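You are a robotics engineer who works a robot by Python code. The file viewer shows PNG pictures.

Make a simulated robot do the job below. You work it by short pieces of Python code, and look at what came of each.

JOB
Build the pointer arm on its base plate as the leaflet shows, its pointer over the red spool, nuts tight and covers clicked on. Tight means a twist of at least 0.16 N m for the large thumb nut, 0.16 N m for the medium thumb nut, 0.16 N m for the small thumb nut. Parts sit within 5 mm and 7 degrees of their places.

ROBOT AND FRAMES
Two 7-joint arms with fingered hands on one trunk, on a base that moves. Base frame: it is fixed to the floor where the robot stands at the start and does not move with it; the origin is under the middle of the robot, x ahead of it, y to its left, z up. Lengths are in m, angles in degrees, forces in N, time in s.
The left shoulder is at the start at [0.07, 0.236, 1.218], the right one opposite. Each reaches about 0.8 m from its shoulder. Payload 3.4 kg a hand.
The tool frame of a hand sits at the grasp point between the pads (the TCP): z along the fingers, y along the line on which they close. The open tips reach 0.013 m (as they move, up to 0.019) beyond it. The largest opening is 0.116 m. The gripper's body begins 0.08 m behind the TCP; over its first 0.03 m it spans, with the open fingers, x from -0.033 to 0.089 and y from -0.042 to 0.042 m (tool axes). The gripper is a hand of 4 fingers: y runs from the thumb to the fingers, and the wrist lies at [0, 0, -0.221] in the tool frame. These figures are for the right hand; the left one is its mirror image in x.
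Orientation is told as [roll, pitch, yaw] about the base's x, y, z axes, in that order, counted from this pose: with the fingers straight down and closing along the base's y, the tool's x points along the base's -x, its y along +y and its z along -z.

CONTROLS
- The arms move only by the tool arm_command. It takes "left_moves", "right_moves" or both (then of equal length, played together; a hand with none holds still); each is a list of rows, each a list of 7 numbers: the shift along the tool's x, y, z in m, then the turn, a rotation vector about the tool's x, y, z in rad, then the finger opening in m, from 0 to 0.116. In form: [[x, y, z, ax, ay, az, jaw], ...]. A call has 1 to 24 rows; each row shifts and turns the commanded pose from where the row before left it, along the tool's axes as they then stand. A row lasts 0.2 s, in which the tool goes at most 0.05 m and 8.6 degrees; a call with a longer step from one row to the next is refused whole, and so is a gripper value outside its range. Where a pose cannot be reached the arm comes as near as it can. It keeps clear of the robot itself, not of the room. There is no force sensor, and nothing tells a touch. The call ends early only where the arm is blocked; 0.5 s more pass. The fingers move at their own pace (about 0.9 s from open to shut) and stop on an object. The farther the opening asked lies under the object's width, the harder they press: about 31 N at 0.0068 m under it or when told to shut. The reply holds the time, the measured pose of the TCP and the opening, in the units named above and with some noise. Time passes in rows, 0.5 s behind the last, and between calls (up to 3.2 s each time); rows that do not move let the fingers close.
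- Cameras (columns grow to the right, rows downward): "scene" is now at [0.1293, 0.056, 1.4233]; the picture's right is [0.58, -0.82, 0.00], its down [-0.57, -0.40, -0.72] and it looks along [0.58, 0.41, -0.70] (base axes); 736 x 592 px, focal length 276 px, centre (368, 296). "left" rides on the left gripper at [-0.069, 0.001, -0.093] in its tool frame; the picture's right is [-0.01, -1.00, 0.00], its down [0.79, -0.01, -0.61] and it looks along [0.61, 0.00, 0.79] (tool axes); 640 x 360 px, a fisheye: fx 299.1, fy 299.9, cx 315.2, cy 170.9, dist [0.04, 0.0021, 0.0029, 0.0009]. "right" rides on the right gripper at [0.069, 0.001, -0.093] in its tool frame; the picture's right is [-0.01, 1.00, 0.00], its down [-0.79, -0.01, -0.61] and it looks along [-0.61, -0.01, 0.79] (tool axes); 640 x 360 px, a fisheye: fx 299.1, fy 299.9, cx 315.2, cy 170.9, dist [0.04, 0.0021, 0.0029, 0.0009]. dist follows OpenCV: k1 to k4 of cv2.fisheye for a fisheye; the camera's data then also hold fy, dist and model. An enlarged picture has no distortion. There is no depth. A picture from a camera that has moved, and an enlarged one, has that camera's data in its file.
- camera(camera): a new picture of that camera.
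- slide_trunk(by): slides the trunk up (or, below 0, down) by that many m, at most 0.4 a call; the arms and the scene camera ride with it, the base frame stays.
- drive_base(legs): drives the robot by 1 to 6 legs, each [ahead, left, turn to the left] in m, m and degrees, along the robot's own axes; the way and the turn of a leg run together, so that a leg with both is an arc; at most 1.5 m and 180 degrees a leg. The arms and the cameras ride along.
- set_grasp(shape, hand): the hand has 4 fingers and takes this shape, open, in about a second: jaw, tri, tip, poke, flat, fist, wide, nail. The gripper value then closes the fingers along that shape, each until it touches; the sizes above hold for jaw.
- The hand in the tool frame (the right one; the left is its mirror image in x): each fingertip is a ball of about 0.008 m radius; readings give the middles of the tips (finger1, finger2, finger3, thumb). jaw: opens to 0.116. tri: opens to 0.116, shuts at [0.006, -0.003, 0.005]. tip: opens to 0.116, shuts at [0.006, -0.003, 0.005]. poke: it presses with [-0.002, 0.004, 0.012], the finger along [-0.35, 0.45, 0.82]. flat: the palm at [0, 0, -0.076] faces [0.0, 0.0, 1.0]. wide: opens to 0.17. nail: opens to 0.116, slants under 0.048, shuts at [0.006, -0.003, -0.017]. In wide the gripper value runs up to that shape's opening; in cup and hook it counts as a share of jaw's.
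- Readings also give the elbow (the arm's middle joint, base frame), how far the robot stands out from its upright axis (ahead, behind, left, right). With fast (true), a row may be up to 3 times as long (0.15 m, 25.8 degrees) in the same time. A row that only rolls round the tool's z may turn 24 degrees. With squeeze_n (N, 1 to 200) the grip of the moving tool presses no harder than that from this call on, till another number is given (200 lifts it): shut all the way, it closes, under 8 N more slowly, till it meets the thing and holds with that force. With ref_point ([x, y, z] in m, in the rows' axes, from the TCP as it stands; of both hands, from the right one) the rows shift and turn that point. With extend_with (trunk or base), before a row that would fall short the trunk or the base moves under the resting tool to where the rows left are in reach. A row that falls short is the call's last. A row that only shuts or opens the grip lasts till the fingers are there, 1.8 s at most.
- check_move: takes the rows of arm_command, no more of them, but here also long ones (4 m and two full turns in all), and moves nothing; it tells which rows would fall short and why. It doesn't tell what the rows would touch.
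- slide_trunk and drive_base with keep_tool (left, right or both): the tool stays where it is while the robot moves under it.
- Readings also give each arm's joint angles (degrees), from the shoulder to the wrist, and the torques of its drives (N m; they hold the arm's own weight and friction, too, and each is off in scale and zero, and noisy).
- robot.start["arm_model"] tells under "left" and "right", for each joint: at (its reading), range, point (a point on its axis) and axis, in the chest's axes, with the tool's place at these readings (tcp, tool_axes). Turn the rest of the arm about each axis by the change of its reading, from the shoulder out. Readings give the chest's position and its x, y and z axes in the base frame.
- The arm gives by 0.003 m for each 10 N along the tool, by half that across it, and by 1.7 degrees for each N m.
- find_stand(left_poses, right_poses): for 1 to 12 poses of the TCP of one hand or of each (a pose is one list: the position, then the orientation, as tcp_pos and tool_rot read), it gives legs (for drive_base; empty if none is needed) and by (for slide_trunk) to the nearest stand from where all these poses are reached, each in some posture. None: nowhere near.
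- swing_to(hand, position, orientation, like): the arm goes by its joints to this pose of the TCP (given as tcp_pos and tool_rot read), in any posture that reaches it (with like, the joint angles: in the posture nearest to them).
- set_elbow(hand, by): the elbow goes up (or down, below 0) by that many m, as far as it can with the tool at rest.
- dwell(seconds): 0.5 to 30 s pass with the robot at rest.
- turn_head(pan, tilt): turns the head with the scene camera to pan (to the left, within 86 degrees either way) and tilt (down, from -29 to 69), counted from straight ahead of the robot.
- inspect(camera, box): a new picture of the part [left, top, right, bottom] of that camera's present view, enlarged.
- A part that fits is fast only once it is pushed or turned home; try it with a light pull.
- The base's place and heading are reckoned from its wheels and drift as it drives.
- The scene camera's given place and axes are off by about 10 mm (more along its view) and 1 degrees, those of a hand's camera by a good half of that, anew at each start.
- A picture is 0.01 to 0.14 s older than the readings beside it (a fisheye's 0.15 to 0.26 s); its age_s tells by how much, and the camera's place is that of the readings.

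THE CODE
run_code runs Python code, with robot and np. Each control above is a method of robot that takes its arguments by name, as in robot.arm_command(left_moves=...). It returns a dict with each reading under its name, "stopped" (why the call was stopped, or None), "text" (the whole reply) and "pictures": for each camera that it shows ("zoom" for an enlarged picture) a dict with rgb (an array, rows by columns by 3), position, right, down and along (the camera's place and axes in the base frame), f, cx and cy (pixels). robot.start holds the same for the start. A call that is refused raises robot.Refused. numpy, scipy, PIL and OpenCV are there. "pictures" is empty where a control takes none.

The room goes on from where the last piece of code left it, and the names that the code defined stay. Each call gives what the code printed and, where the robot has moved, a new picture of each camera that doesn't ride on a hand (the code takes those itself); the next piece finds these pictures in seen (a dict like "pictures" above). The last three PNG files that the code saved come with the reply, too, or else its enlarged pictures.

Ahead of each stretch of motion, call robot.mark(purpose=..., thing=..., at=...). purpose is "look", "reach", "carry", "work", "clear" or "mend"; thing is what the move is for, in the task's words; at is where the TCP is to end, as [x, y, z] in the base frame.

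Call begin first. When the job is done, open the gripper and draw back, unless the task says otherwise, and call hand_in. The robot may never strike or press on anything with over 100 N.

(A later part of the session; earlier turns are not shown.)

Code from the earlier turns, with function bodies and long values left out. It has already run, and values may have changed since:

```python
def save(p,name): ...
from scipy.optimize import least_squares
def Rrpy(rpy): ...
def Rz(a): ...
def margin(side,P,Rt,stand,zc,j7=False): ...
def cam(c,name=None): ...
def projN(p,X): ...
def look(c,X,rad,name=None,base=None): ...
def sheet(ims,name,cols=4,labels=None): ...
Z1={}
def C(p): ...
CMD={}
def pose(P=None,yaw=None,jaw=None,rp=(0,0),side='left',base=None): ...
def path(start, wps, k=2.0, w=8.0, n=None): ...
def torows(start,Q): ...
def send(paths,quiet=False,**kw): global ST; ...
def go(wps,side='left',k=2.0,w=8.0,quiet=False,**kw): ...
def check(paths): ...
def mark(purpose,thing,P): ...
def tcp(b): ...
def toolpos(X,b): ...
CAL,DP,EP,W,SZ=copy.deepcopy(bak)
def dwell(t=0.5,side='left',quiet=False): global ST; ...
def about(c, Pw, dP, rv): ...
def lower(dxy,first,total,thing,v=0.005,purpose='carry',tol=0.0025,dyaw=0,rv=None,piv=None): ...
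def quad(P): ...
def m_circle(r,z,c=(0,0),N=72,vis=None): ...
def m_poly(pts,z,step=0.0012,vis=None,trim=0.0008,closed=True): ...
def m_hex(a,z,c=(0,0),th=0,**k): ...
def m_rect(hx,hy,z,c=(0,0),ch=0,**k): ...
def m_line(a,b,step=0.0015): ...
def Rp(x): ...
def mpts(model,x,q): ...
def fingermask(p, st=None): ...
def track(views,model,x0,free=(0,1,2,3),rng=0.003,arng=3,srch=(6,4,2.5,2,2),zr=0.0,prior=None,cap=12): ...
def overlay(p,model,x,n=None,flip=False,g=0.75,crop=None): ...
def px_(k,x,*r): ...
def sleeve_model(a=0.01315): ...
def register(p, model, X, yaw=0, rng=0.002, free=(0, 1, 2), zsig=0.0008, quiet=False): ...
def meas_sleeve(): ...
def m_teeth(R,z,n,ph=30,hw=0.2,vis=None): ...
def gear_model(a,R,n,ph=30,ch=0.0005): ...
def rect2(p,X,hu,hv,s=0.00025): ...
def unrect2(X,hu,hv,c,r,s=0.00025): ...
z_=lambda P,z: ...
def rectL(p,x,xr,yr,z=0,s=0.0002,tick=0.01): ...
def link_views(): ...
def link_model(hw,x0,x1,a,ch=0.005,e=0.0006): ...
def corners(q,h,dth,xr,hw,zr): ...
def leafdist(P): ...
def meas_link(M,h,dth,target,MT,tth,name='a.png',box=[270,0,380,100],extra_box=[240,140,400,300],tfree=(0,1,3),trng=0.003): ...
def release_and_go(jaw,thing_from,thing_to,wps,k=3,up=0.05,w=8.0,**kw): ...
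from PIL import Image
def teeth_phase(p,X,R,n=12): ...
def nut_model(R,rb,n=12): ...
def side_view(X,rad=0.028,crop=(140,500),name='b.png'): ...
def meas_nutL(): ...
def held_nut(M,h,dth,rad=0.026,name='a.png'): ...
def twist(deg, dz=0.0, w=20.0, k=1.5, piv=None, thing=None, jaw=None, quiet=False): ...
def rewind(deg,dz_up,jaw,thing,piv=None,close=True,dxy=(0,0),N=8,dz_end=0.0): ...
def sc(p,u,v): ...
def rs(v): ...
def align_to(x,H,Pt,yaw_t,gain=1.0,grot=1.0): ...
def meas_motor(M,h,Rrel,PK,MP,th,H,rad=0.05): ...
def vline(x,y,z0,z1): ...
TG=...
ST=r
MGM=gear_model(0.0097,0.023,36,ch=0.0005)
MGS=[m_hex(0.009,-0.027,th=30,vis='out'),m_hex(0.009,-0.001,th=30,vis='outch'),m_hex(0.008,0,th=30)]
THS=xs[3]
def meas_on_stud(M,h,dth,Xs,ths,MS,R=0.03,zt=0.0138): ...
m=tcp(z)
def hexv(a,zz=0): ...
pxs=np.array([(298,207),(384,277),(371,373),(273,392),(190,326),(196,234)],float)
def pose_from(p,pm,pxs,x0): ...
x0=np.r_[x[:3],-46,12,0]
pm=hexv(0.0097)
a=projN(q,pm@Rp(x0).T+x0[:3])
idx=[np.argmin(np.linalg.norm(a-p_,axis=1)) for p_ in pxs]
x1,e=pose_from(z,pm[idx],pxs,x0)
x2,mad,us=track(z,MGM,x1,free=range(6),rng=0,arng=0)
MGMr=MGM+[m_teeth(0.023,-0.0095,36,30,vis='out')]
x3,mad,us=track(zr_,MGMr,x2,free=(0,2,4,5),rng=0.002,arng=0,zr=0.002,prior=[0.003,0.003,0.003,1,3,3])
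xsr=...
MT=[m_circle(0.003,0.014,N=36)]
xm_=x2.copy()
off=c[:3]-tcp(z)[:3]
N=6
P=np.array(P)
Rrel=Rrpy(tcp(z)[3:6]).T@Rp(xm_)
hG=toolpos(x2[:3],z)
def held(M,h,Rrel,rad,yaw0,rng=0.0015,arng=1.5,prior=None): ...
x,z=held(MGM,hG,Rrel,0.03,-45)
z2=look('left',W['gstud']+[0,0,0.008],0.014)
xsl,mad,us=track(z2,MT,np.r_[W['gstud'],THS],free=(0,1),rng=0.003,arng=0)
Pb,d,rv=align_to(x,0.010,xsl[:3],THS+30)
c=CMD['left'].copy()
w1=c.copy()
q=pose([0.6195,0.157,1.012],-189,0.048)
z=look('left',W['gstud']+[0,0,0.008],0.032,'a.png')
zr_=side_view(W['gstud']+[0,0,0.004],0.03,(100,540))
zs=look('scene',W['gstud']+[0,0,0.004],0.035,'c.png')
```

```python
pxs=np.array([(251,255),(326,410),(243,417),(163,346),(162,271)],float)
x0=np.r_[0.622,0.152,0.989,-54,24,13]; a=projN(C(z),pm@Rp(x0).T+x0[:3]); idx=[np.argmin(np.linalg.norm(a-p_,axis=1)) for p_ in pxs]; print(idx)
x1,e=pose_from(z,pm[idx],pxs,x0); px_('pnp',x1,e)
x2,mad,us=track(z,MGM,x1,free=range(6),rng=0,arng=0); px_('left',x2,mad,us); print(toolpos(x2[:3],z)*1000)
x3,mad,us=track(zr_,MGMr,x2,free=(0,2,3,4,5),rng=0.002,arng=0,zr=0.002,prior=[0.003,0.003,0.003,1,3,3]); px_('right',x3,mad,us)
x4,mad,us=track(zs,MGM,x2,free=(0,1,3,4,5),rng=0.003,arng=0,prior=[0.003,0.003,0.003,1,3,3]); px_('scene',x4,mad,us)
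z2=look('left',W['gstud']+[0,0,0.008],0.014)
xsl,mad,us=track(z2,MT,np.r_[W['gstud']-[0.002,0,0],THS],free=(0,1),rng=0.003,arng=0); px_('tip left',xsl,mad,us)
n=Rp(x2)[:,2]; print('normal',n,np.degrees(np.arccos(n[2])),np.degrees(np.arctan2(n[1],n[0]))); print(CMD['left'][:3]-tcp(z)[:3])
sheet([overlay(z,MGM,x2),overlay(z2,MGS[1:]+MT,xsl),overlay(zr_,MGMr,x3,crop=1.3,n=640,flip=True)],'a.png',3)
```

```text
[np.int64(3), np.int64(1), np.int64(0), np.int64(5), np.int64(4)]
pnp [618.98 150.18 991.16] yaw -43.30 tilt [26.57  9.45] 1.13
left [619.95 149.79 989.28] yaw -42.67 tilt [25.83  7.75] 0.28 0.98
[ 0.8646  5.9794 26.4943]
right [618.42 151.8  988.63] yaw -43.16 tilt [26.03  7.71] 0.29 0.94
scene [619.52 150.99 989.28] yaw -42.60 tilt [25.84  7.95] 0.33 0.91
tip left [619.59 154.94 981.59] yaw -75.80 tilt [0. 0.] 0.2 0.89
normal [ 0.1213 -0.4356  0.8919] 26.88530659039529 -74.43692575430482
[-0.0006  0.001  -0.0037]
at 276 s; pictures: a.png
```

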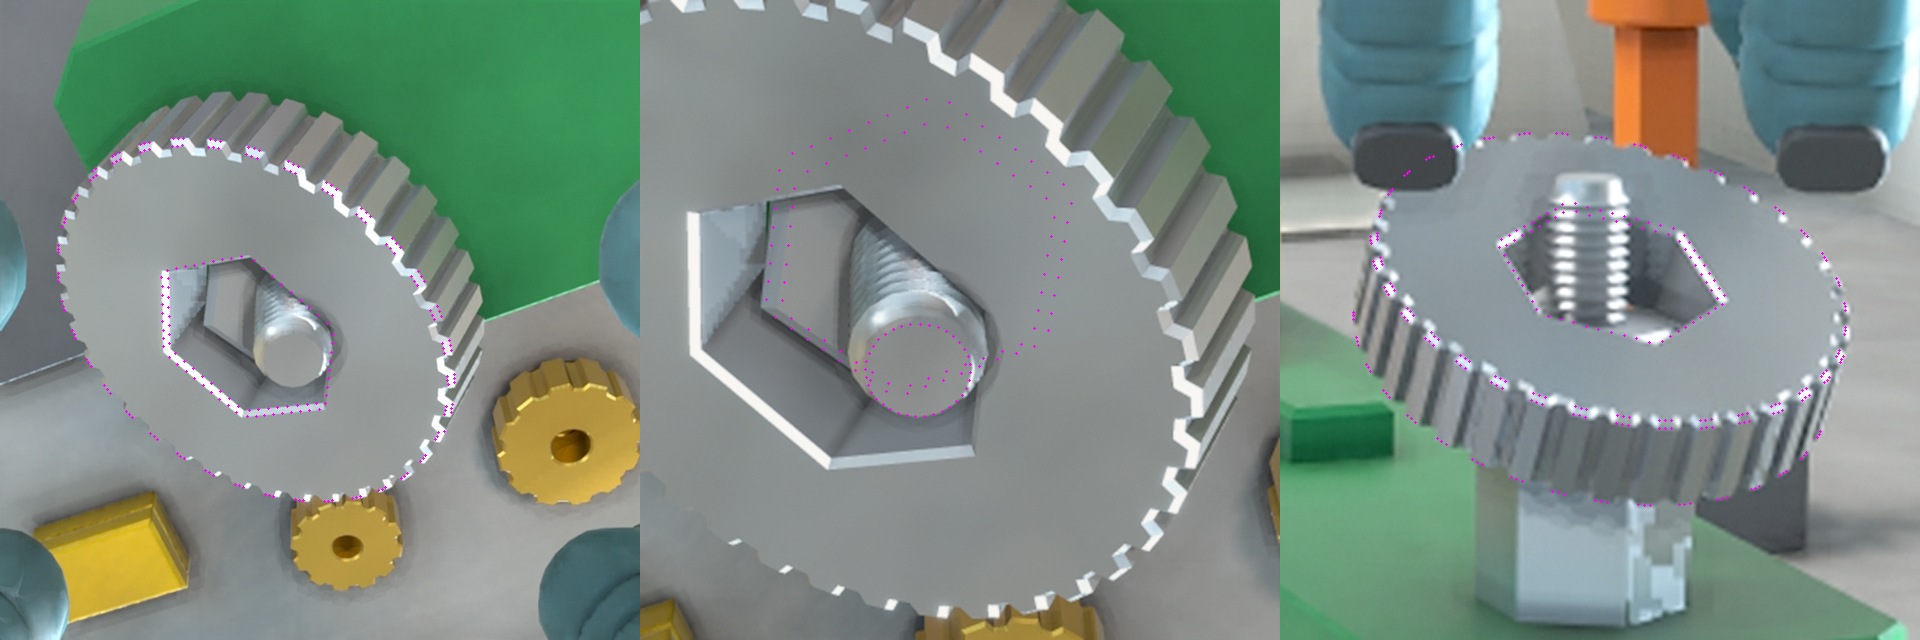

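```python
c=CMD['left'].copy(); off=np.array([-0.0008,0.0006,-0.0034])
ax=np.cross([0,0,1.],n); rvT=ax/np.linalg.norm(ax)*np.degrees(np.arccos(n[2]))
base=pose(x2[:3],-189,0.046); qt=about(base,x2[:3],np.zeros(3),rvT)
Rt=Rrpy(qt[3:6]); qt[:3]=x2[:3]+off-Rt@np.array([0.0006,0,0.0003]); qa=qt.copy(); qa[:3]+=n*0.020; qa[6]=0.05
print(qt,qa)
pth=path(c,[(qa,0.02)],1.5,w=7); rr=robot.check_move(left_moves=torows(c,np.vstack([pth,[qt]]))); print(rr['text'])
m_,d_,q_=margin('left',qt[:3],Rt,(0.19,0.10,-21.2),1.217,True); print(m_,d_,np.round(q_,2))
```

```text
[   0.6186    0.1503    0.9863  -24.7556  -10.8349 -186.6154    0.046 ] [   0.621     0.1416    1.0041  -24.7556  -10.8349 -186.6154    0.05  ]
every row is in reach
left fingertips at the last pose, as now bent (base frame): [[0.59, 0.123, 0.976], [0.628, 0.119, 0.97], [0.64, 0.175, 0.995], [0.603, 0.18, 1.003]]
21.55133878582103 0.39206459436422086 [ 115.18   32.13 -125.45  106.4   110.87  -91.11  -14.87    0.3     0.36    0.09]
at 276 s; pictures: scene
```

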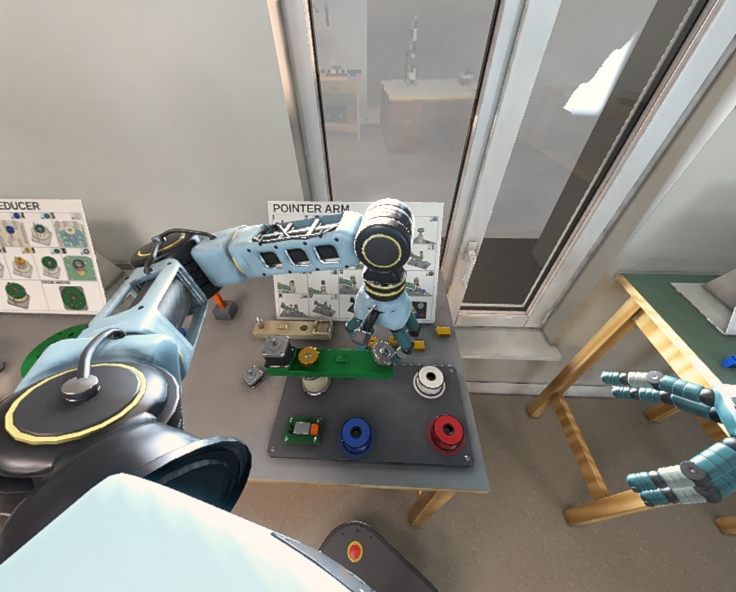

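```python
mark('mend','medium gear',qt)
r=send({'left':pth}); r=dwell(0.5)
z=look('left',x2[:3],0.035)
x5,mad,us=track(z,MGM,x2,free=range(6),rng=0.003,arng=1,zr=0.002); px_('left',x5,mad,us); h=toolpos(x5[:3],z); print(h*1000); m=tcp(z); print(m, np.degrees(np.arccos(-Rrpy(m[3:6])[:,2]@Rp(x5)[:,2])))
Image.fromarray(overlay(z,MGM,x5)).save('a.png'); zr_=side_view(W['gstud']+[0,0,0.004],0.04,(100,540))
```

```text
t 277.4 left at [ 620.8  140.8 1007.2] [ -24.5  -10.7 -186.6] err [-0.2 -0.8  3.1] [ 0.26  0.13 -0.02] open 49.8 q [  86   38  -88  106   94 -116   -8] tq [11.91, 0.29, 5.49, 0.1, 0.0, -0.5, -0.05] chest z 1.2198
dwell t 277.9 err [-0.1 -1.   3.2] [ 0.26  0.23 -0.02] open 49.8 tq [11.23, 0.95, 5.48, 0.58, 0.05, -0.39, -0.06] chest [0.1924, 0.0978, 1.2198]
left [619.62 150.45 989.04] yaw -42.82 tilt [25.67  7.98] 0.26 0.92
[ 0.7683 -1.2865 21.1854]
[   0.6212    0.1403    1.0076  -24.4409  -10.5673 -186.5425    0.05  ] 0.4338867607667456
at 278 s; pictures: scene, a.png, b.png
```

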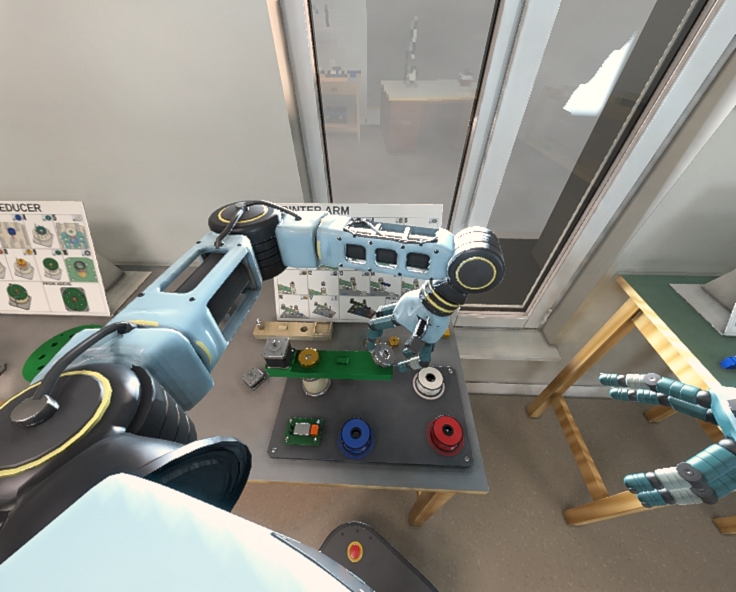

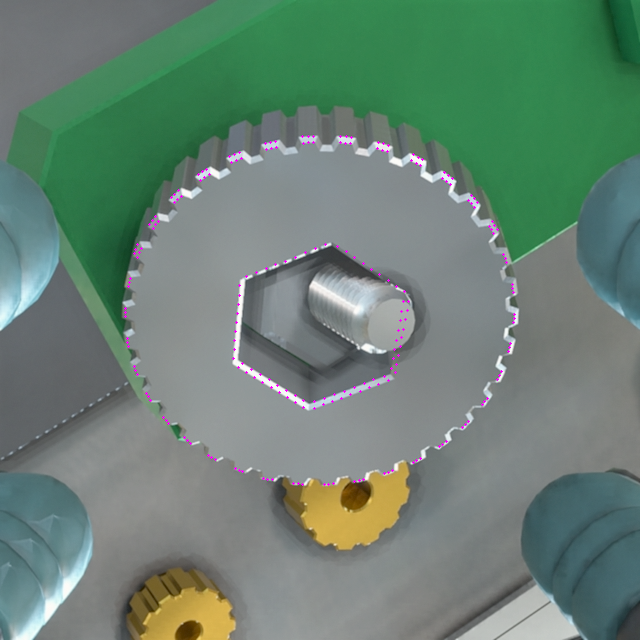

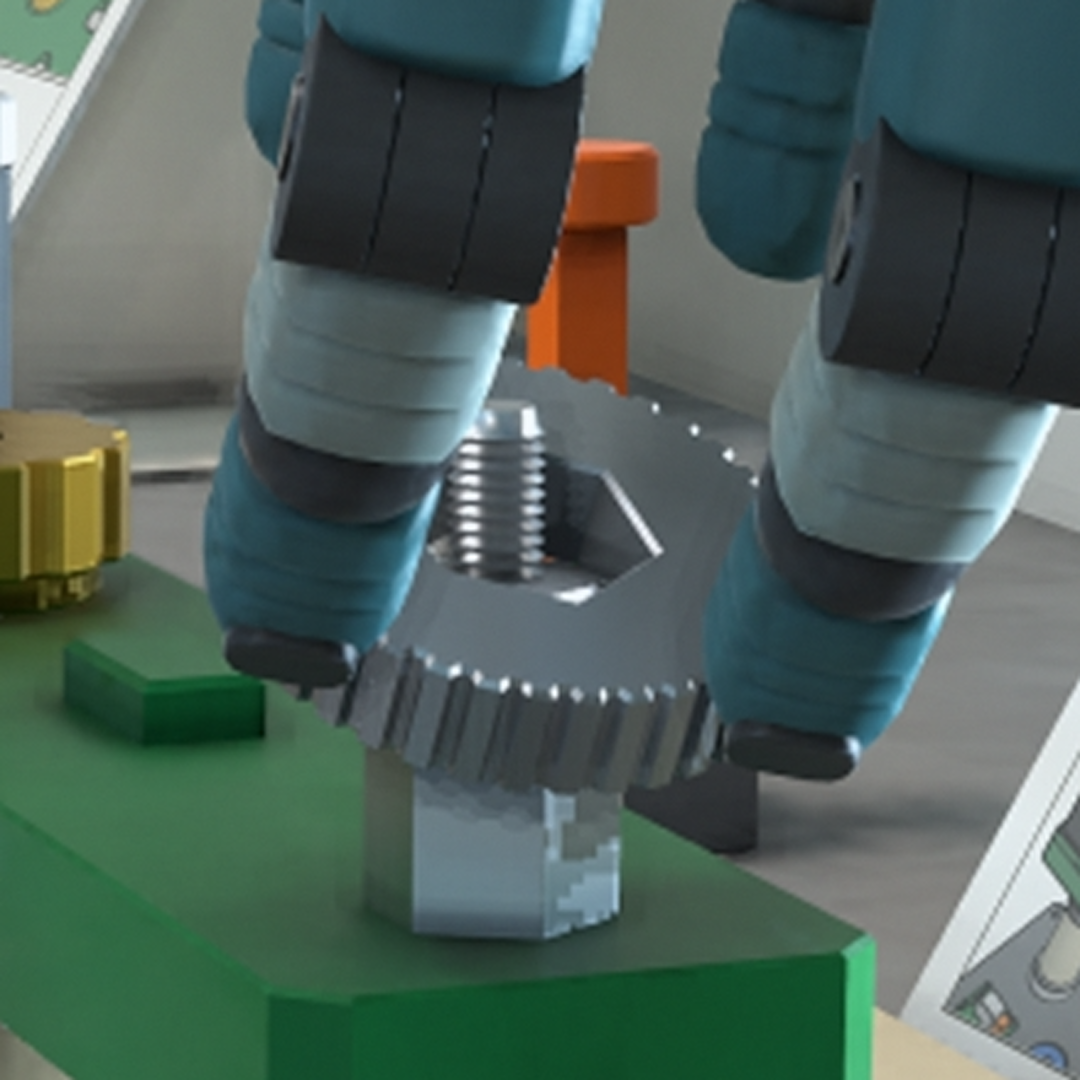

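```python
c=CMD['left'].copy(); R=Rrpy(c[3:6])
q=c.copy(); q[:3]=c[:3]+R@np.array([0.0002,-0.0012,0.0212-0.0006]); q[6]=0.040
mark('mend','medium gear',q)
r=go([(q,0.01)],k=1.5); r=dwell(0.5)
z=look('left',x5[:3],0.035)
x6,mad,us=track(z,MGM,x5,free=range(6),rng=0.002,arng=1,zr=0.002); px_('left',x6,mad,us); h=toolpos(x6[:3],z); print(h*1000)
Image.fromarray(overlay(z,MGM,x6)).save('a.png')
if mad<0.6 and us>0.6 and np.linalg.norm(h-[0.0006,0,0.0006])<0.002:
    q2=q.copy(); q2[6]=0
    r=send({'left':np.array([q2,q2])},squeeze_n=8); r=dwell(0.5)
    z=look('left',x5[:3],0.035)
    x6,mad,us=track(z,MGM,x6,free=range(6),rng=0.002,arng=2,zr=0.001); px_('left',x6,mad,us); h=toolpos(x6[:3],z); print(h*1000,r['left_fingertips'])
    Image.fromarray(overlay(z,MGM,x6)).save('a.png')
zr_=side_view(W['gstud']+[0,0,0.004],0.04,(100,540))
```

```text
t 279.3 left at [617.9 151.  990.1] [ -24.5  -10.6 -186.6] err [-1.  -0.7  3.9] [ 0.26  0.23 -0.02] open 40.4 q [  92   40  -97  108   96 -109   -9] tq [11.38, 0.95, 5.64, 0.2, 0.11, -0.45, -0.03] chest z 1.2184
dwell t 279.8 err [-1.1 -0.6  4. ] [ 0.26  0.23 -0.02] open 40.4 tq [10.92, 0.23, 5.49, -0.12, 0.07, -0.45, -0.11] chest [0.1921, 0.0987, 1.2184]
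left [619.65 149.93 988.76] yaw -43.02 tilt [25.99  7.57] 0.33 0.88
[ 1.5823 -0.1621  1.2478]
t 281.1 left at [617.8 151.3 990.1] [ -24.5  -10.6 -186.6] err [-1.1 -0.4  3.9] [ 0.26  0.23 -0.02] open 27.2 q [  92   40  -97  108   96 -109   -9] tq [11.25, 0.5, 5.37, 0.26, 0.1, -0.32, -0.06] chest z 1.2184
dwell t 281.6 err [-1.1 -0.3  3.9] [ 0.26  0.23 -0.02] open 27.2 tq [11.46, -0.08, 5.54, 0.2, 0.06, -0.35, -0.06] chest [0.1921, 0.0989, 1.2184]
left [619.04 149.73 988.71] yaw -42.46 tilt [25.84  7.94] 0.27 0.68
[0.948  0.3533 1.0265] [[-0.0191, 0.0209, 0.0035], [0.0191, 0.0222, 0.0045], [0.0193, -0.0215, 0.0046], [-0.0189, -0.0198, 0.0038]]
at 282 s; pictures: scene, a.png, b.png
```

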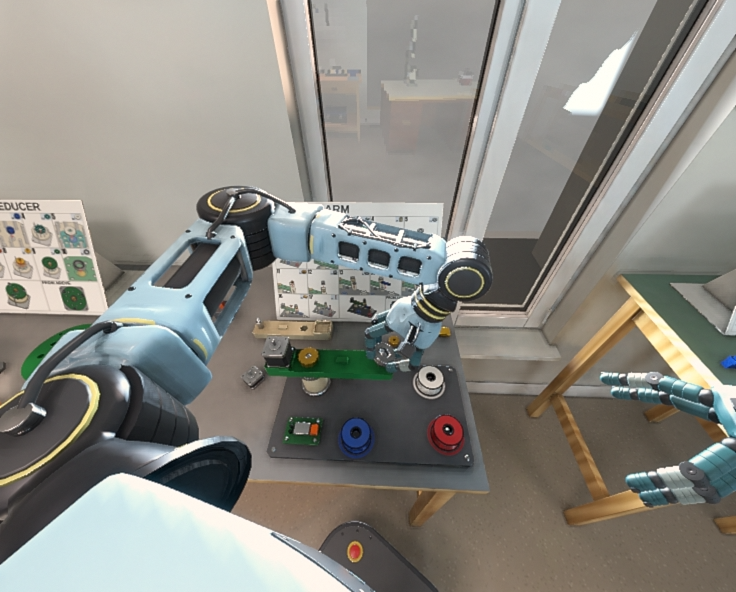

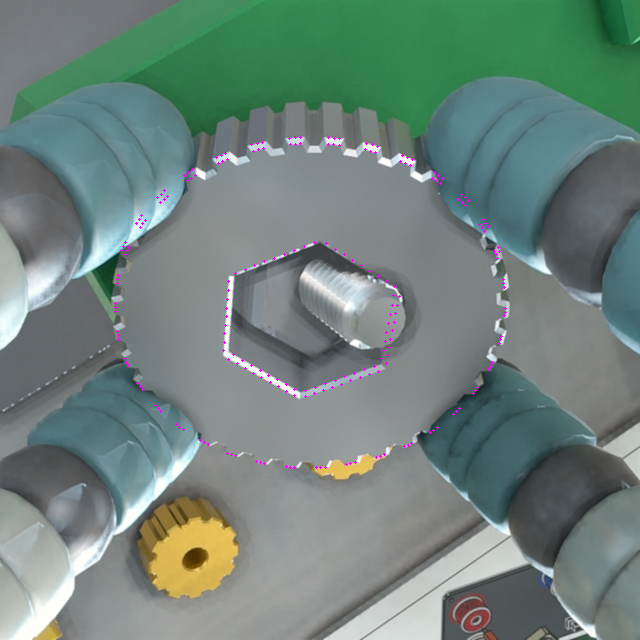

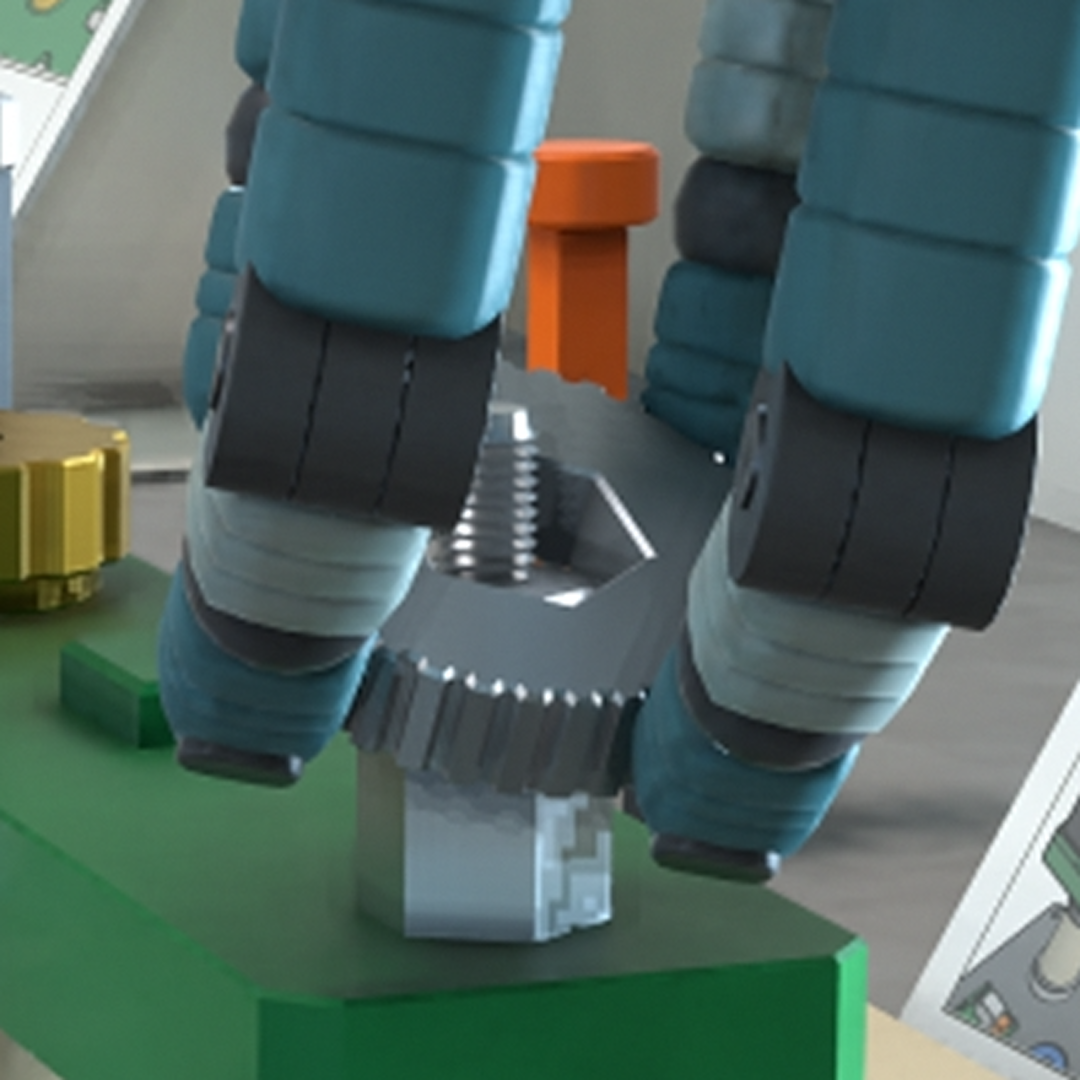

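```python
THS=-76.8
Pb,d,rv=align_to(x6,0.010,np.r_[0.6188,0.1552,0.9816+0.0045],THS+30)
c=CMD['left'].copy(); off=c[:3]-tcp(z)[:3]
N=8; P=[]
for i in range(1,N+1):
    s=0.5-0.5*np.cos(np.pi*i/N); sl=min(1,0.25+i/N*1.2); P.append(about(c,Pb+off,d*np.array([sl,sl,sl]),rv*s))
P=np.array(P); print(P[-1])
mark('mend','medium gear',P[-1])
Rrel=Rrpy(tcp(z)[3:6]).T@Rp(x6); hG=toolpos(x6[:3],z)
r=send({'left':P}); r=dwell(0.5)
x,z=held(MGM,hG,Rrel,0.03,-45)
z2=look('left',W['gstud']+[0,0,0.008],0.014)
MT=[m_circle(0.0031,0.014,N=36)]
xsl,mad,us=track(z2,MT,np.r_[0.6185,0.156,0.9816,THS],free=(0,1),rng=0.003,arng=0); px_('tip left',xsl,mad,us)
Pb,d,rv=align_to(x,0.010,xsl[:3],THS+30)
sheet([overlay(z,MGM,x),overlay(z2,MGS[1:]+MT,xsl)],'a.png',2)
zr_=side_view(W['gstud']+[0,0,0.004],0.03,(100,540))
```

```text
bottom [617.8 154.1 979.8] d [1.01 1.11 6.3 ] rv [-26.07  -6.82  -2.47]
[   0.6186    0.1577    0.9933   -0.0109    0.1748 -191.4738    0.    ]
t 283.6 left at [617.4 156.8 996.8] [   0.3    0.4 -191.3] err [-1.2 -0.9  3.5] [0.31 0.23 0.14] open 27.1 q [ 95  63 -96 128  90 -87 -16] tq [8.27, 0.2, 5.47, 0.17, 0.01, -0.04, -0.1] chest z 1.2205
dwell t 284.1 err [-1.3 -0.9  3.4] [0.31 0.23 0.14] open 27.1 tq [8.83, -0.62, 5.12, -0.11, 0.03, -0.05, -0.05] chest [0.192, 0.1, 1.2205]
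held [618.35 155.53 995.29] yaw -46.28 tilt [ 0.82 -0.25] 0.21 0.71
in tool [0.9305 0.5176 0.9932] 145.09938598692145
tip left [619.47 154.83 981.6 ] yaw -76.80 tilt [0. 0.] 0.5 0.89
bottom [618.4 155.7 985.3] d [ 1.08 -0.84 -3.69] rv [-0.82  0.25 -0.52]
at 284 s; pictures: scene, a.png, b.png
```

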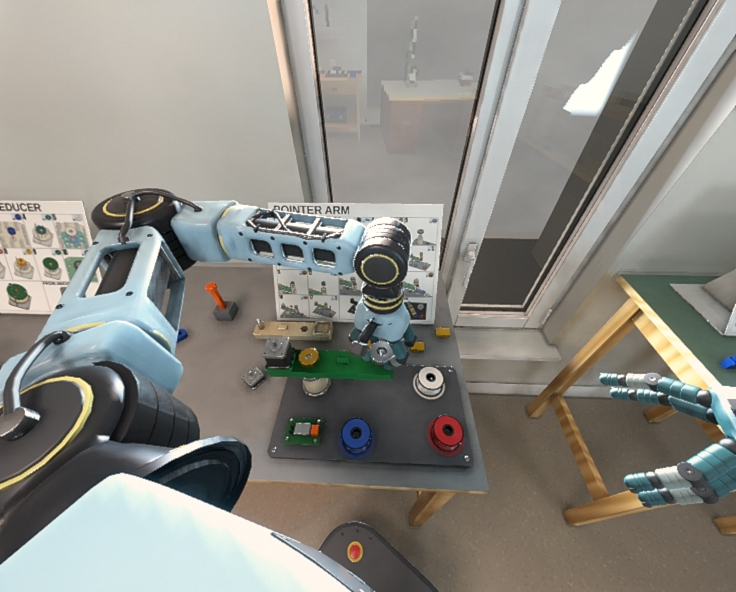

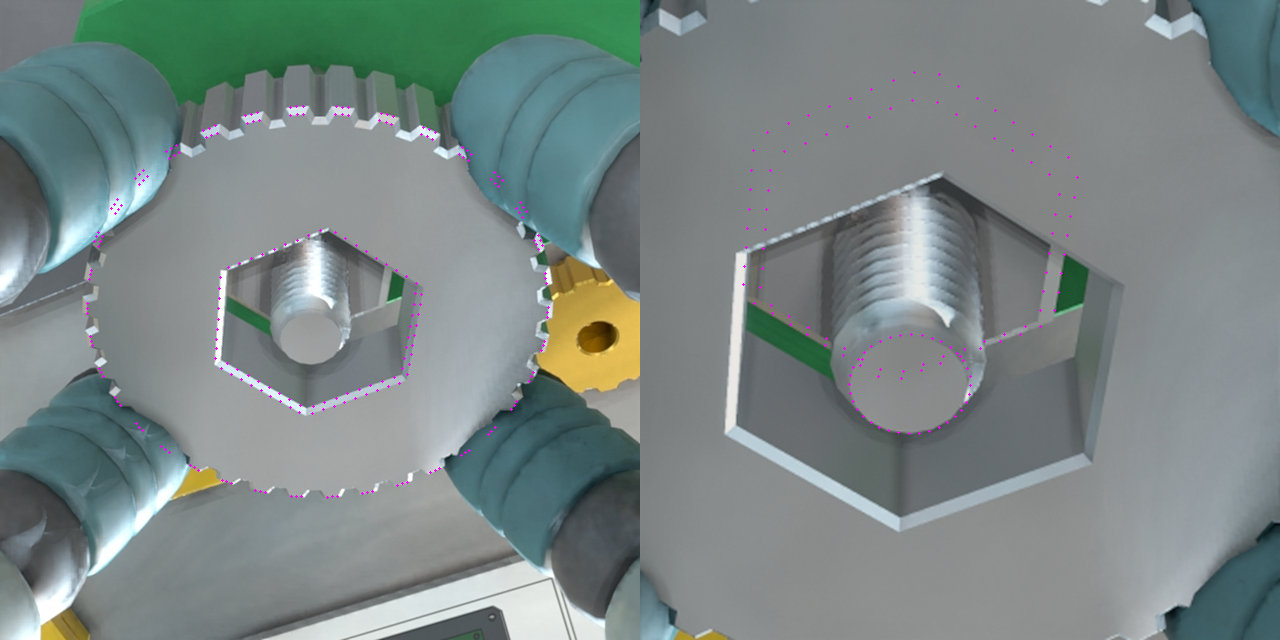

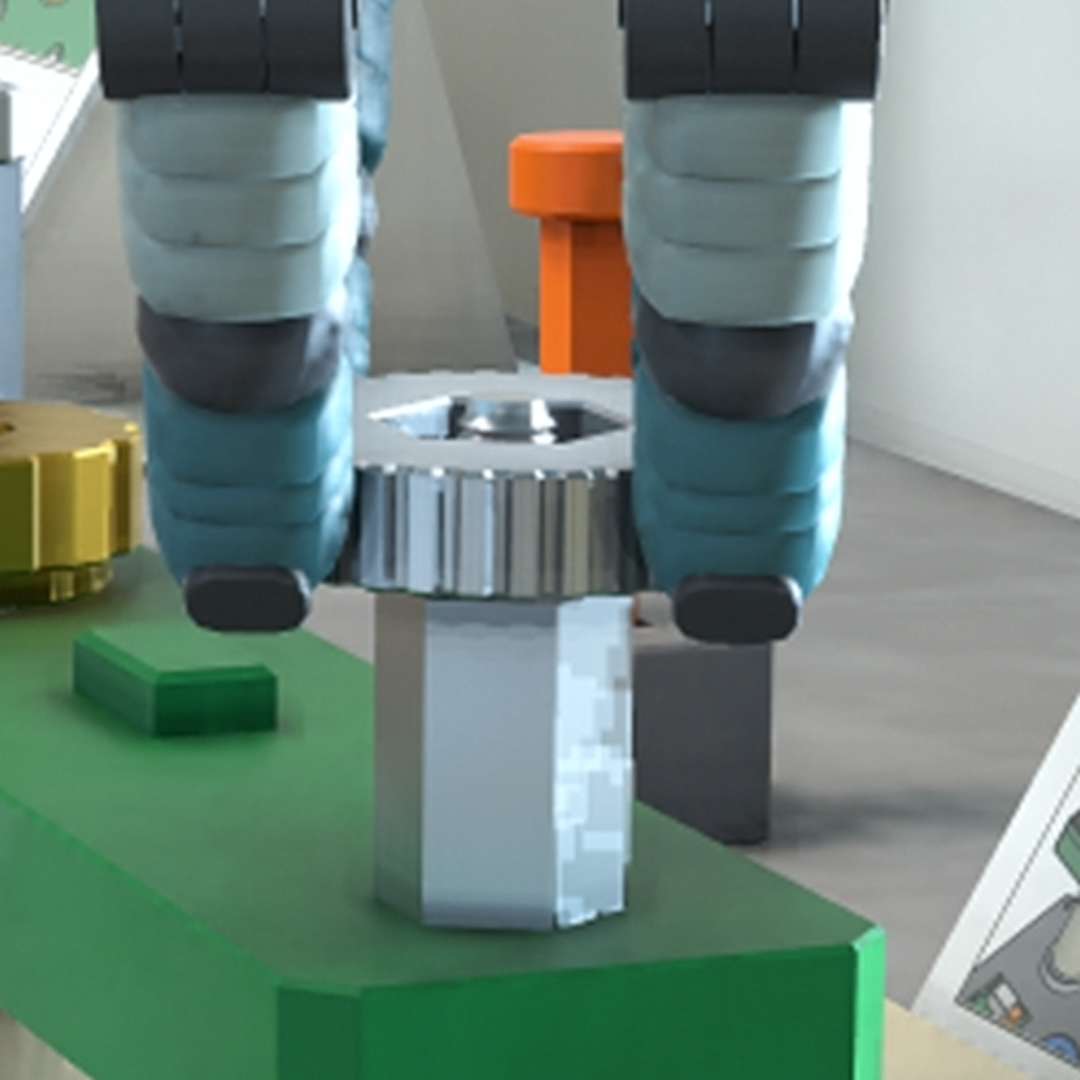

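```python
c=CMD['left'].copy(); off=c[:3]-tcp(z)[:3]
ok=lower(np.array([0.0001,-0.0005]),0.0065,0.0065,'medium gear',v=0.003,rv=[-0.6,0.1,-0.3],piv=Pb+off)
r=dwell(0.5)
Rrel=Rrpy(tcp(z)[3:6]).T@Rp(x); hG=toolpos(x[:3],z)
x,z=held(MGM,hG,Rrel,0.03,-45); save(z,'a.png')
zr_=side_view(W['gstud']+[0,0,0.004],0.03,(100,540))
```

```text
t 285.4 left at [619.3 155.7 990.7] [   0.9    0.2 -191.8] err [ 0.6 -1.6  3.9] [ 0.3   0.   -0.06] open 27.6 q [ 94  63 -96 128  90 -86 -17] tq [8.36, -0.49, 5.72, -0.11, -0.02, 0.01, -0.06] chest z 1.2205
dwell t 285.9 err [ 0.7 -1.6  4. ] [ 0.3   0.   -0.06] open 27.6 tq [9.12, -0.13, 5.44, 0.07, -0.06, 0.0, -0.08] chest [0.192, 0.1001, 1.2205]
held [620.85 155.62 989.59] yaw -46.90 tilt [ 0.3  -0.24] 0.27 0.69
in tool [0.9565 0.3871 0.9215] 144.89408639091587
at 286 s; pictures: scene, a.png, b.png
```

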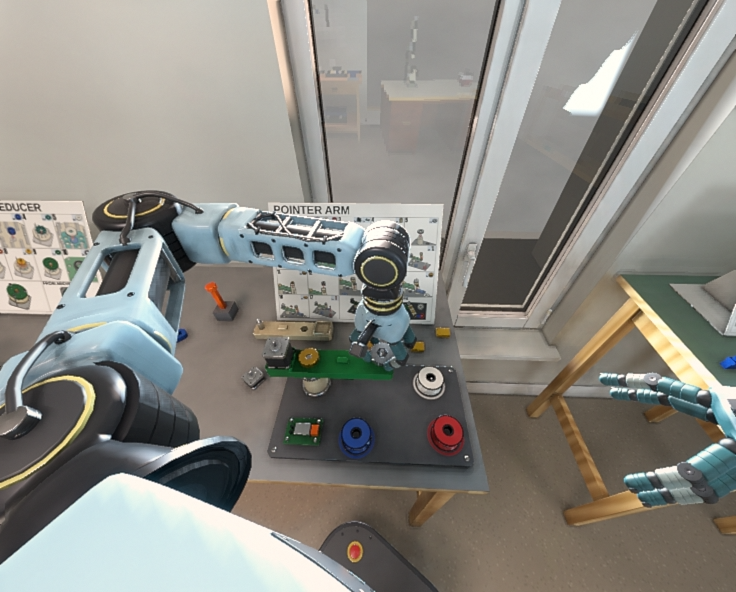

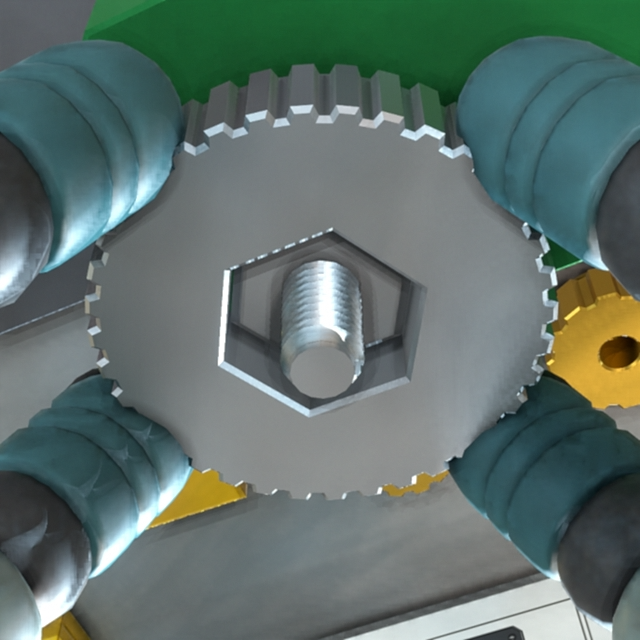

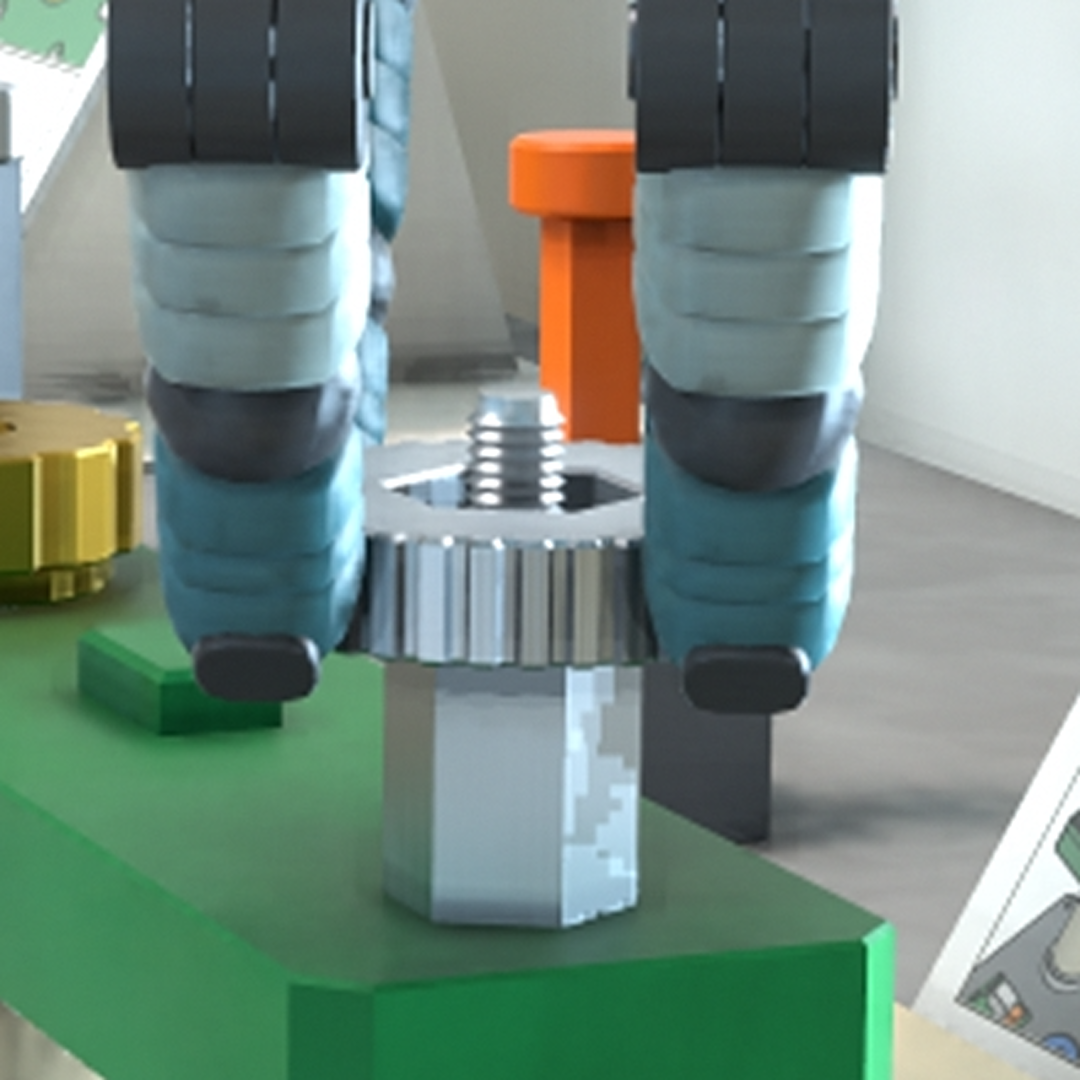

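```python
c=CMD['left'].copy(); q=c.copy(); q[:3]+=[-0.0006,0,-0.0198]
mark('carry','medium gear',q)
r=go([(q,0.007)],k=1.5); r=dwell(0.5)
zr_=side_view(W['gstud']+[0,0,-0.01],0.03,(100,540))
bs=cam('scene')
for k in ('beige','bhole','bstud','bpock'): Z1[(k,'SC')]=look('scene',*TG[k],base=bs)
sheet([Z1[('beige','SB')]['rgb'],Z1[('bhole','SB')]['rgb'],Z1[('bstud','SB')]['rgb'],Z1[('bpock','SB')]['rgb']],'a.png',2)
sheet([Z1[(k,'SC')]['rgb'] for k in ('beige','bhole','bstud','bpock')],'c.png',2)
```

```text
t 287.6 left at [617.1 156.8 969.8] [   0.9    0.2 -191.8] err [-1.  -0.5  2.8] [ 0.3   0.   -0.06] open 27.4 q [ 91  64 -97 128  87 -84 -16] tq [7.85, 0.56, 4.43, 0.27, 0.06, -0.57, -0.1] chest z 1.2211
dwell t 288.1 err [-0.6 -0.4  2.5] [ 0.3   0.   -0.06] open 27.4 tq [8.52, 0.49, 4.86, 0.11, -0.04, -0.48, -0.08] chest [0.1918, 0.0993, 1.2211]
at 288 s; pictures: scene, b.png, a.png, c.png
```

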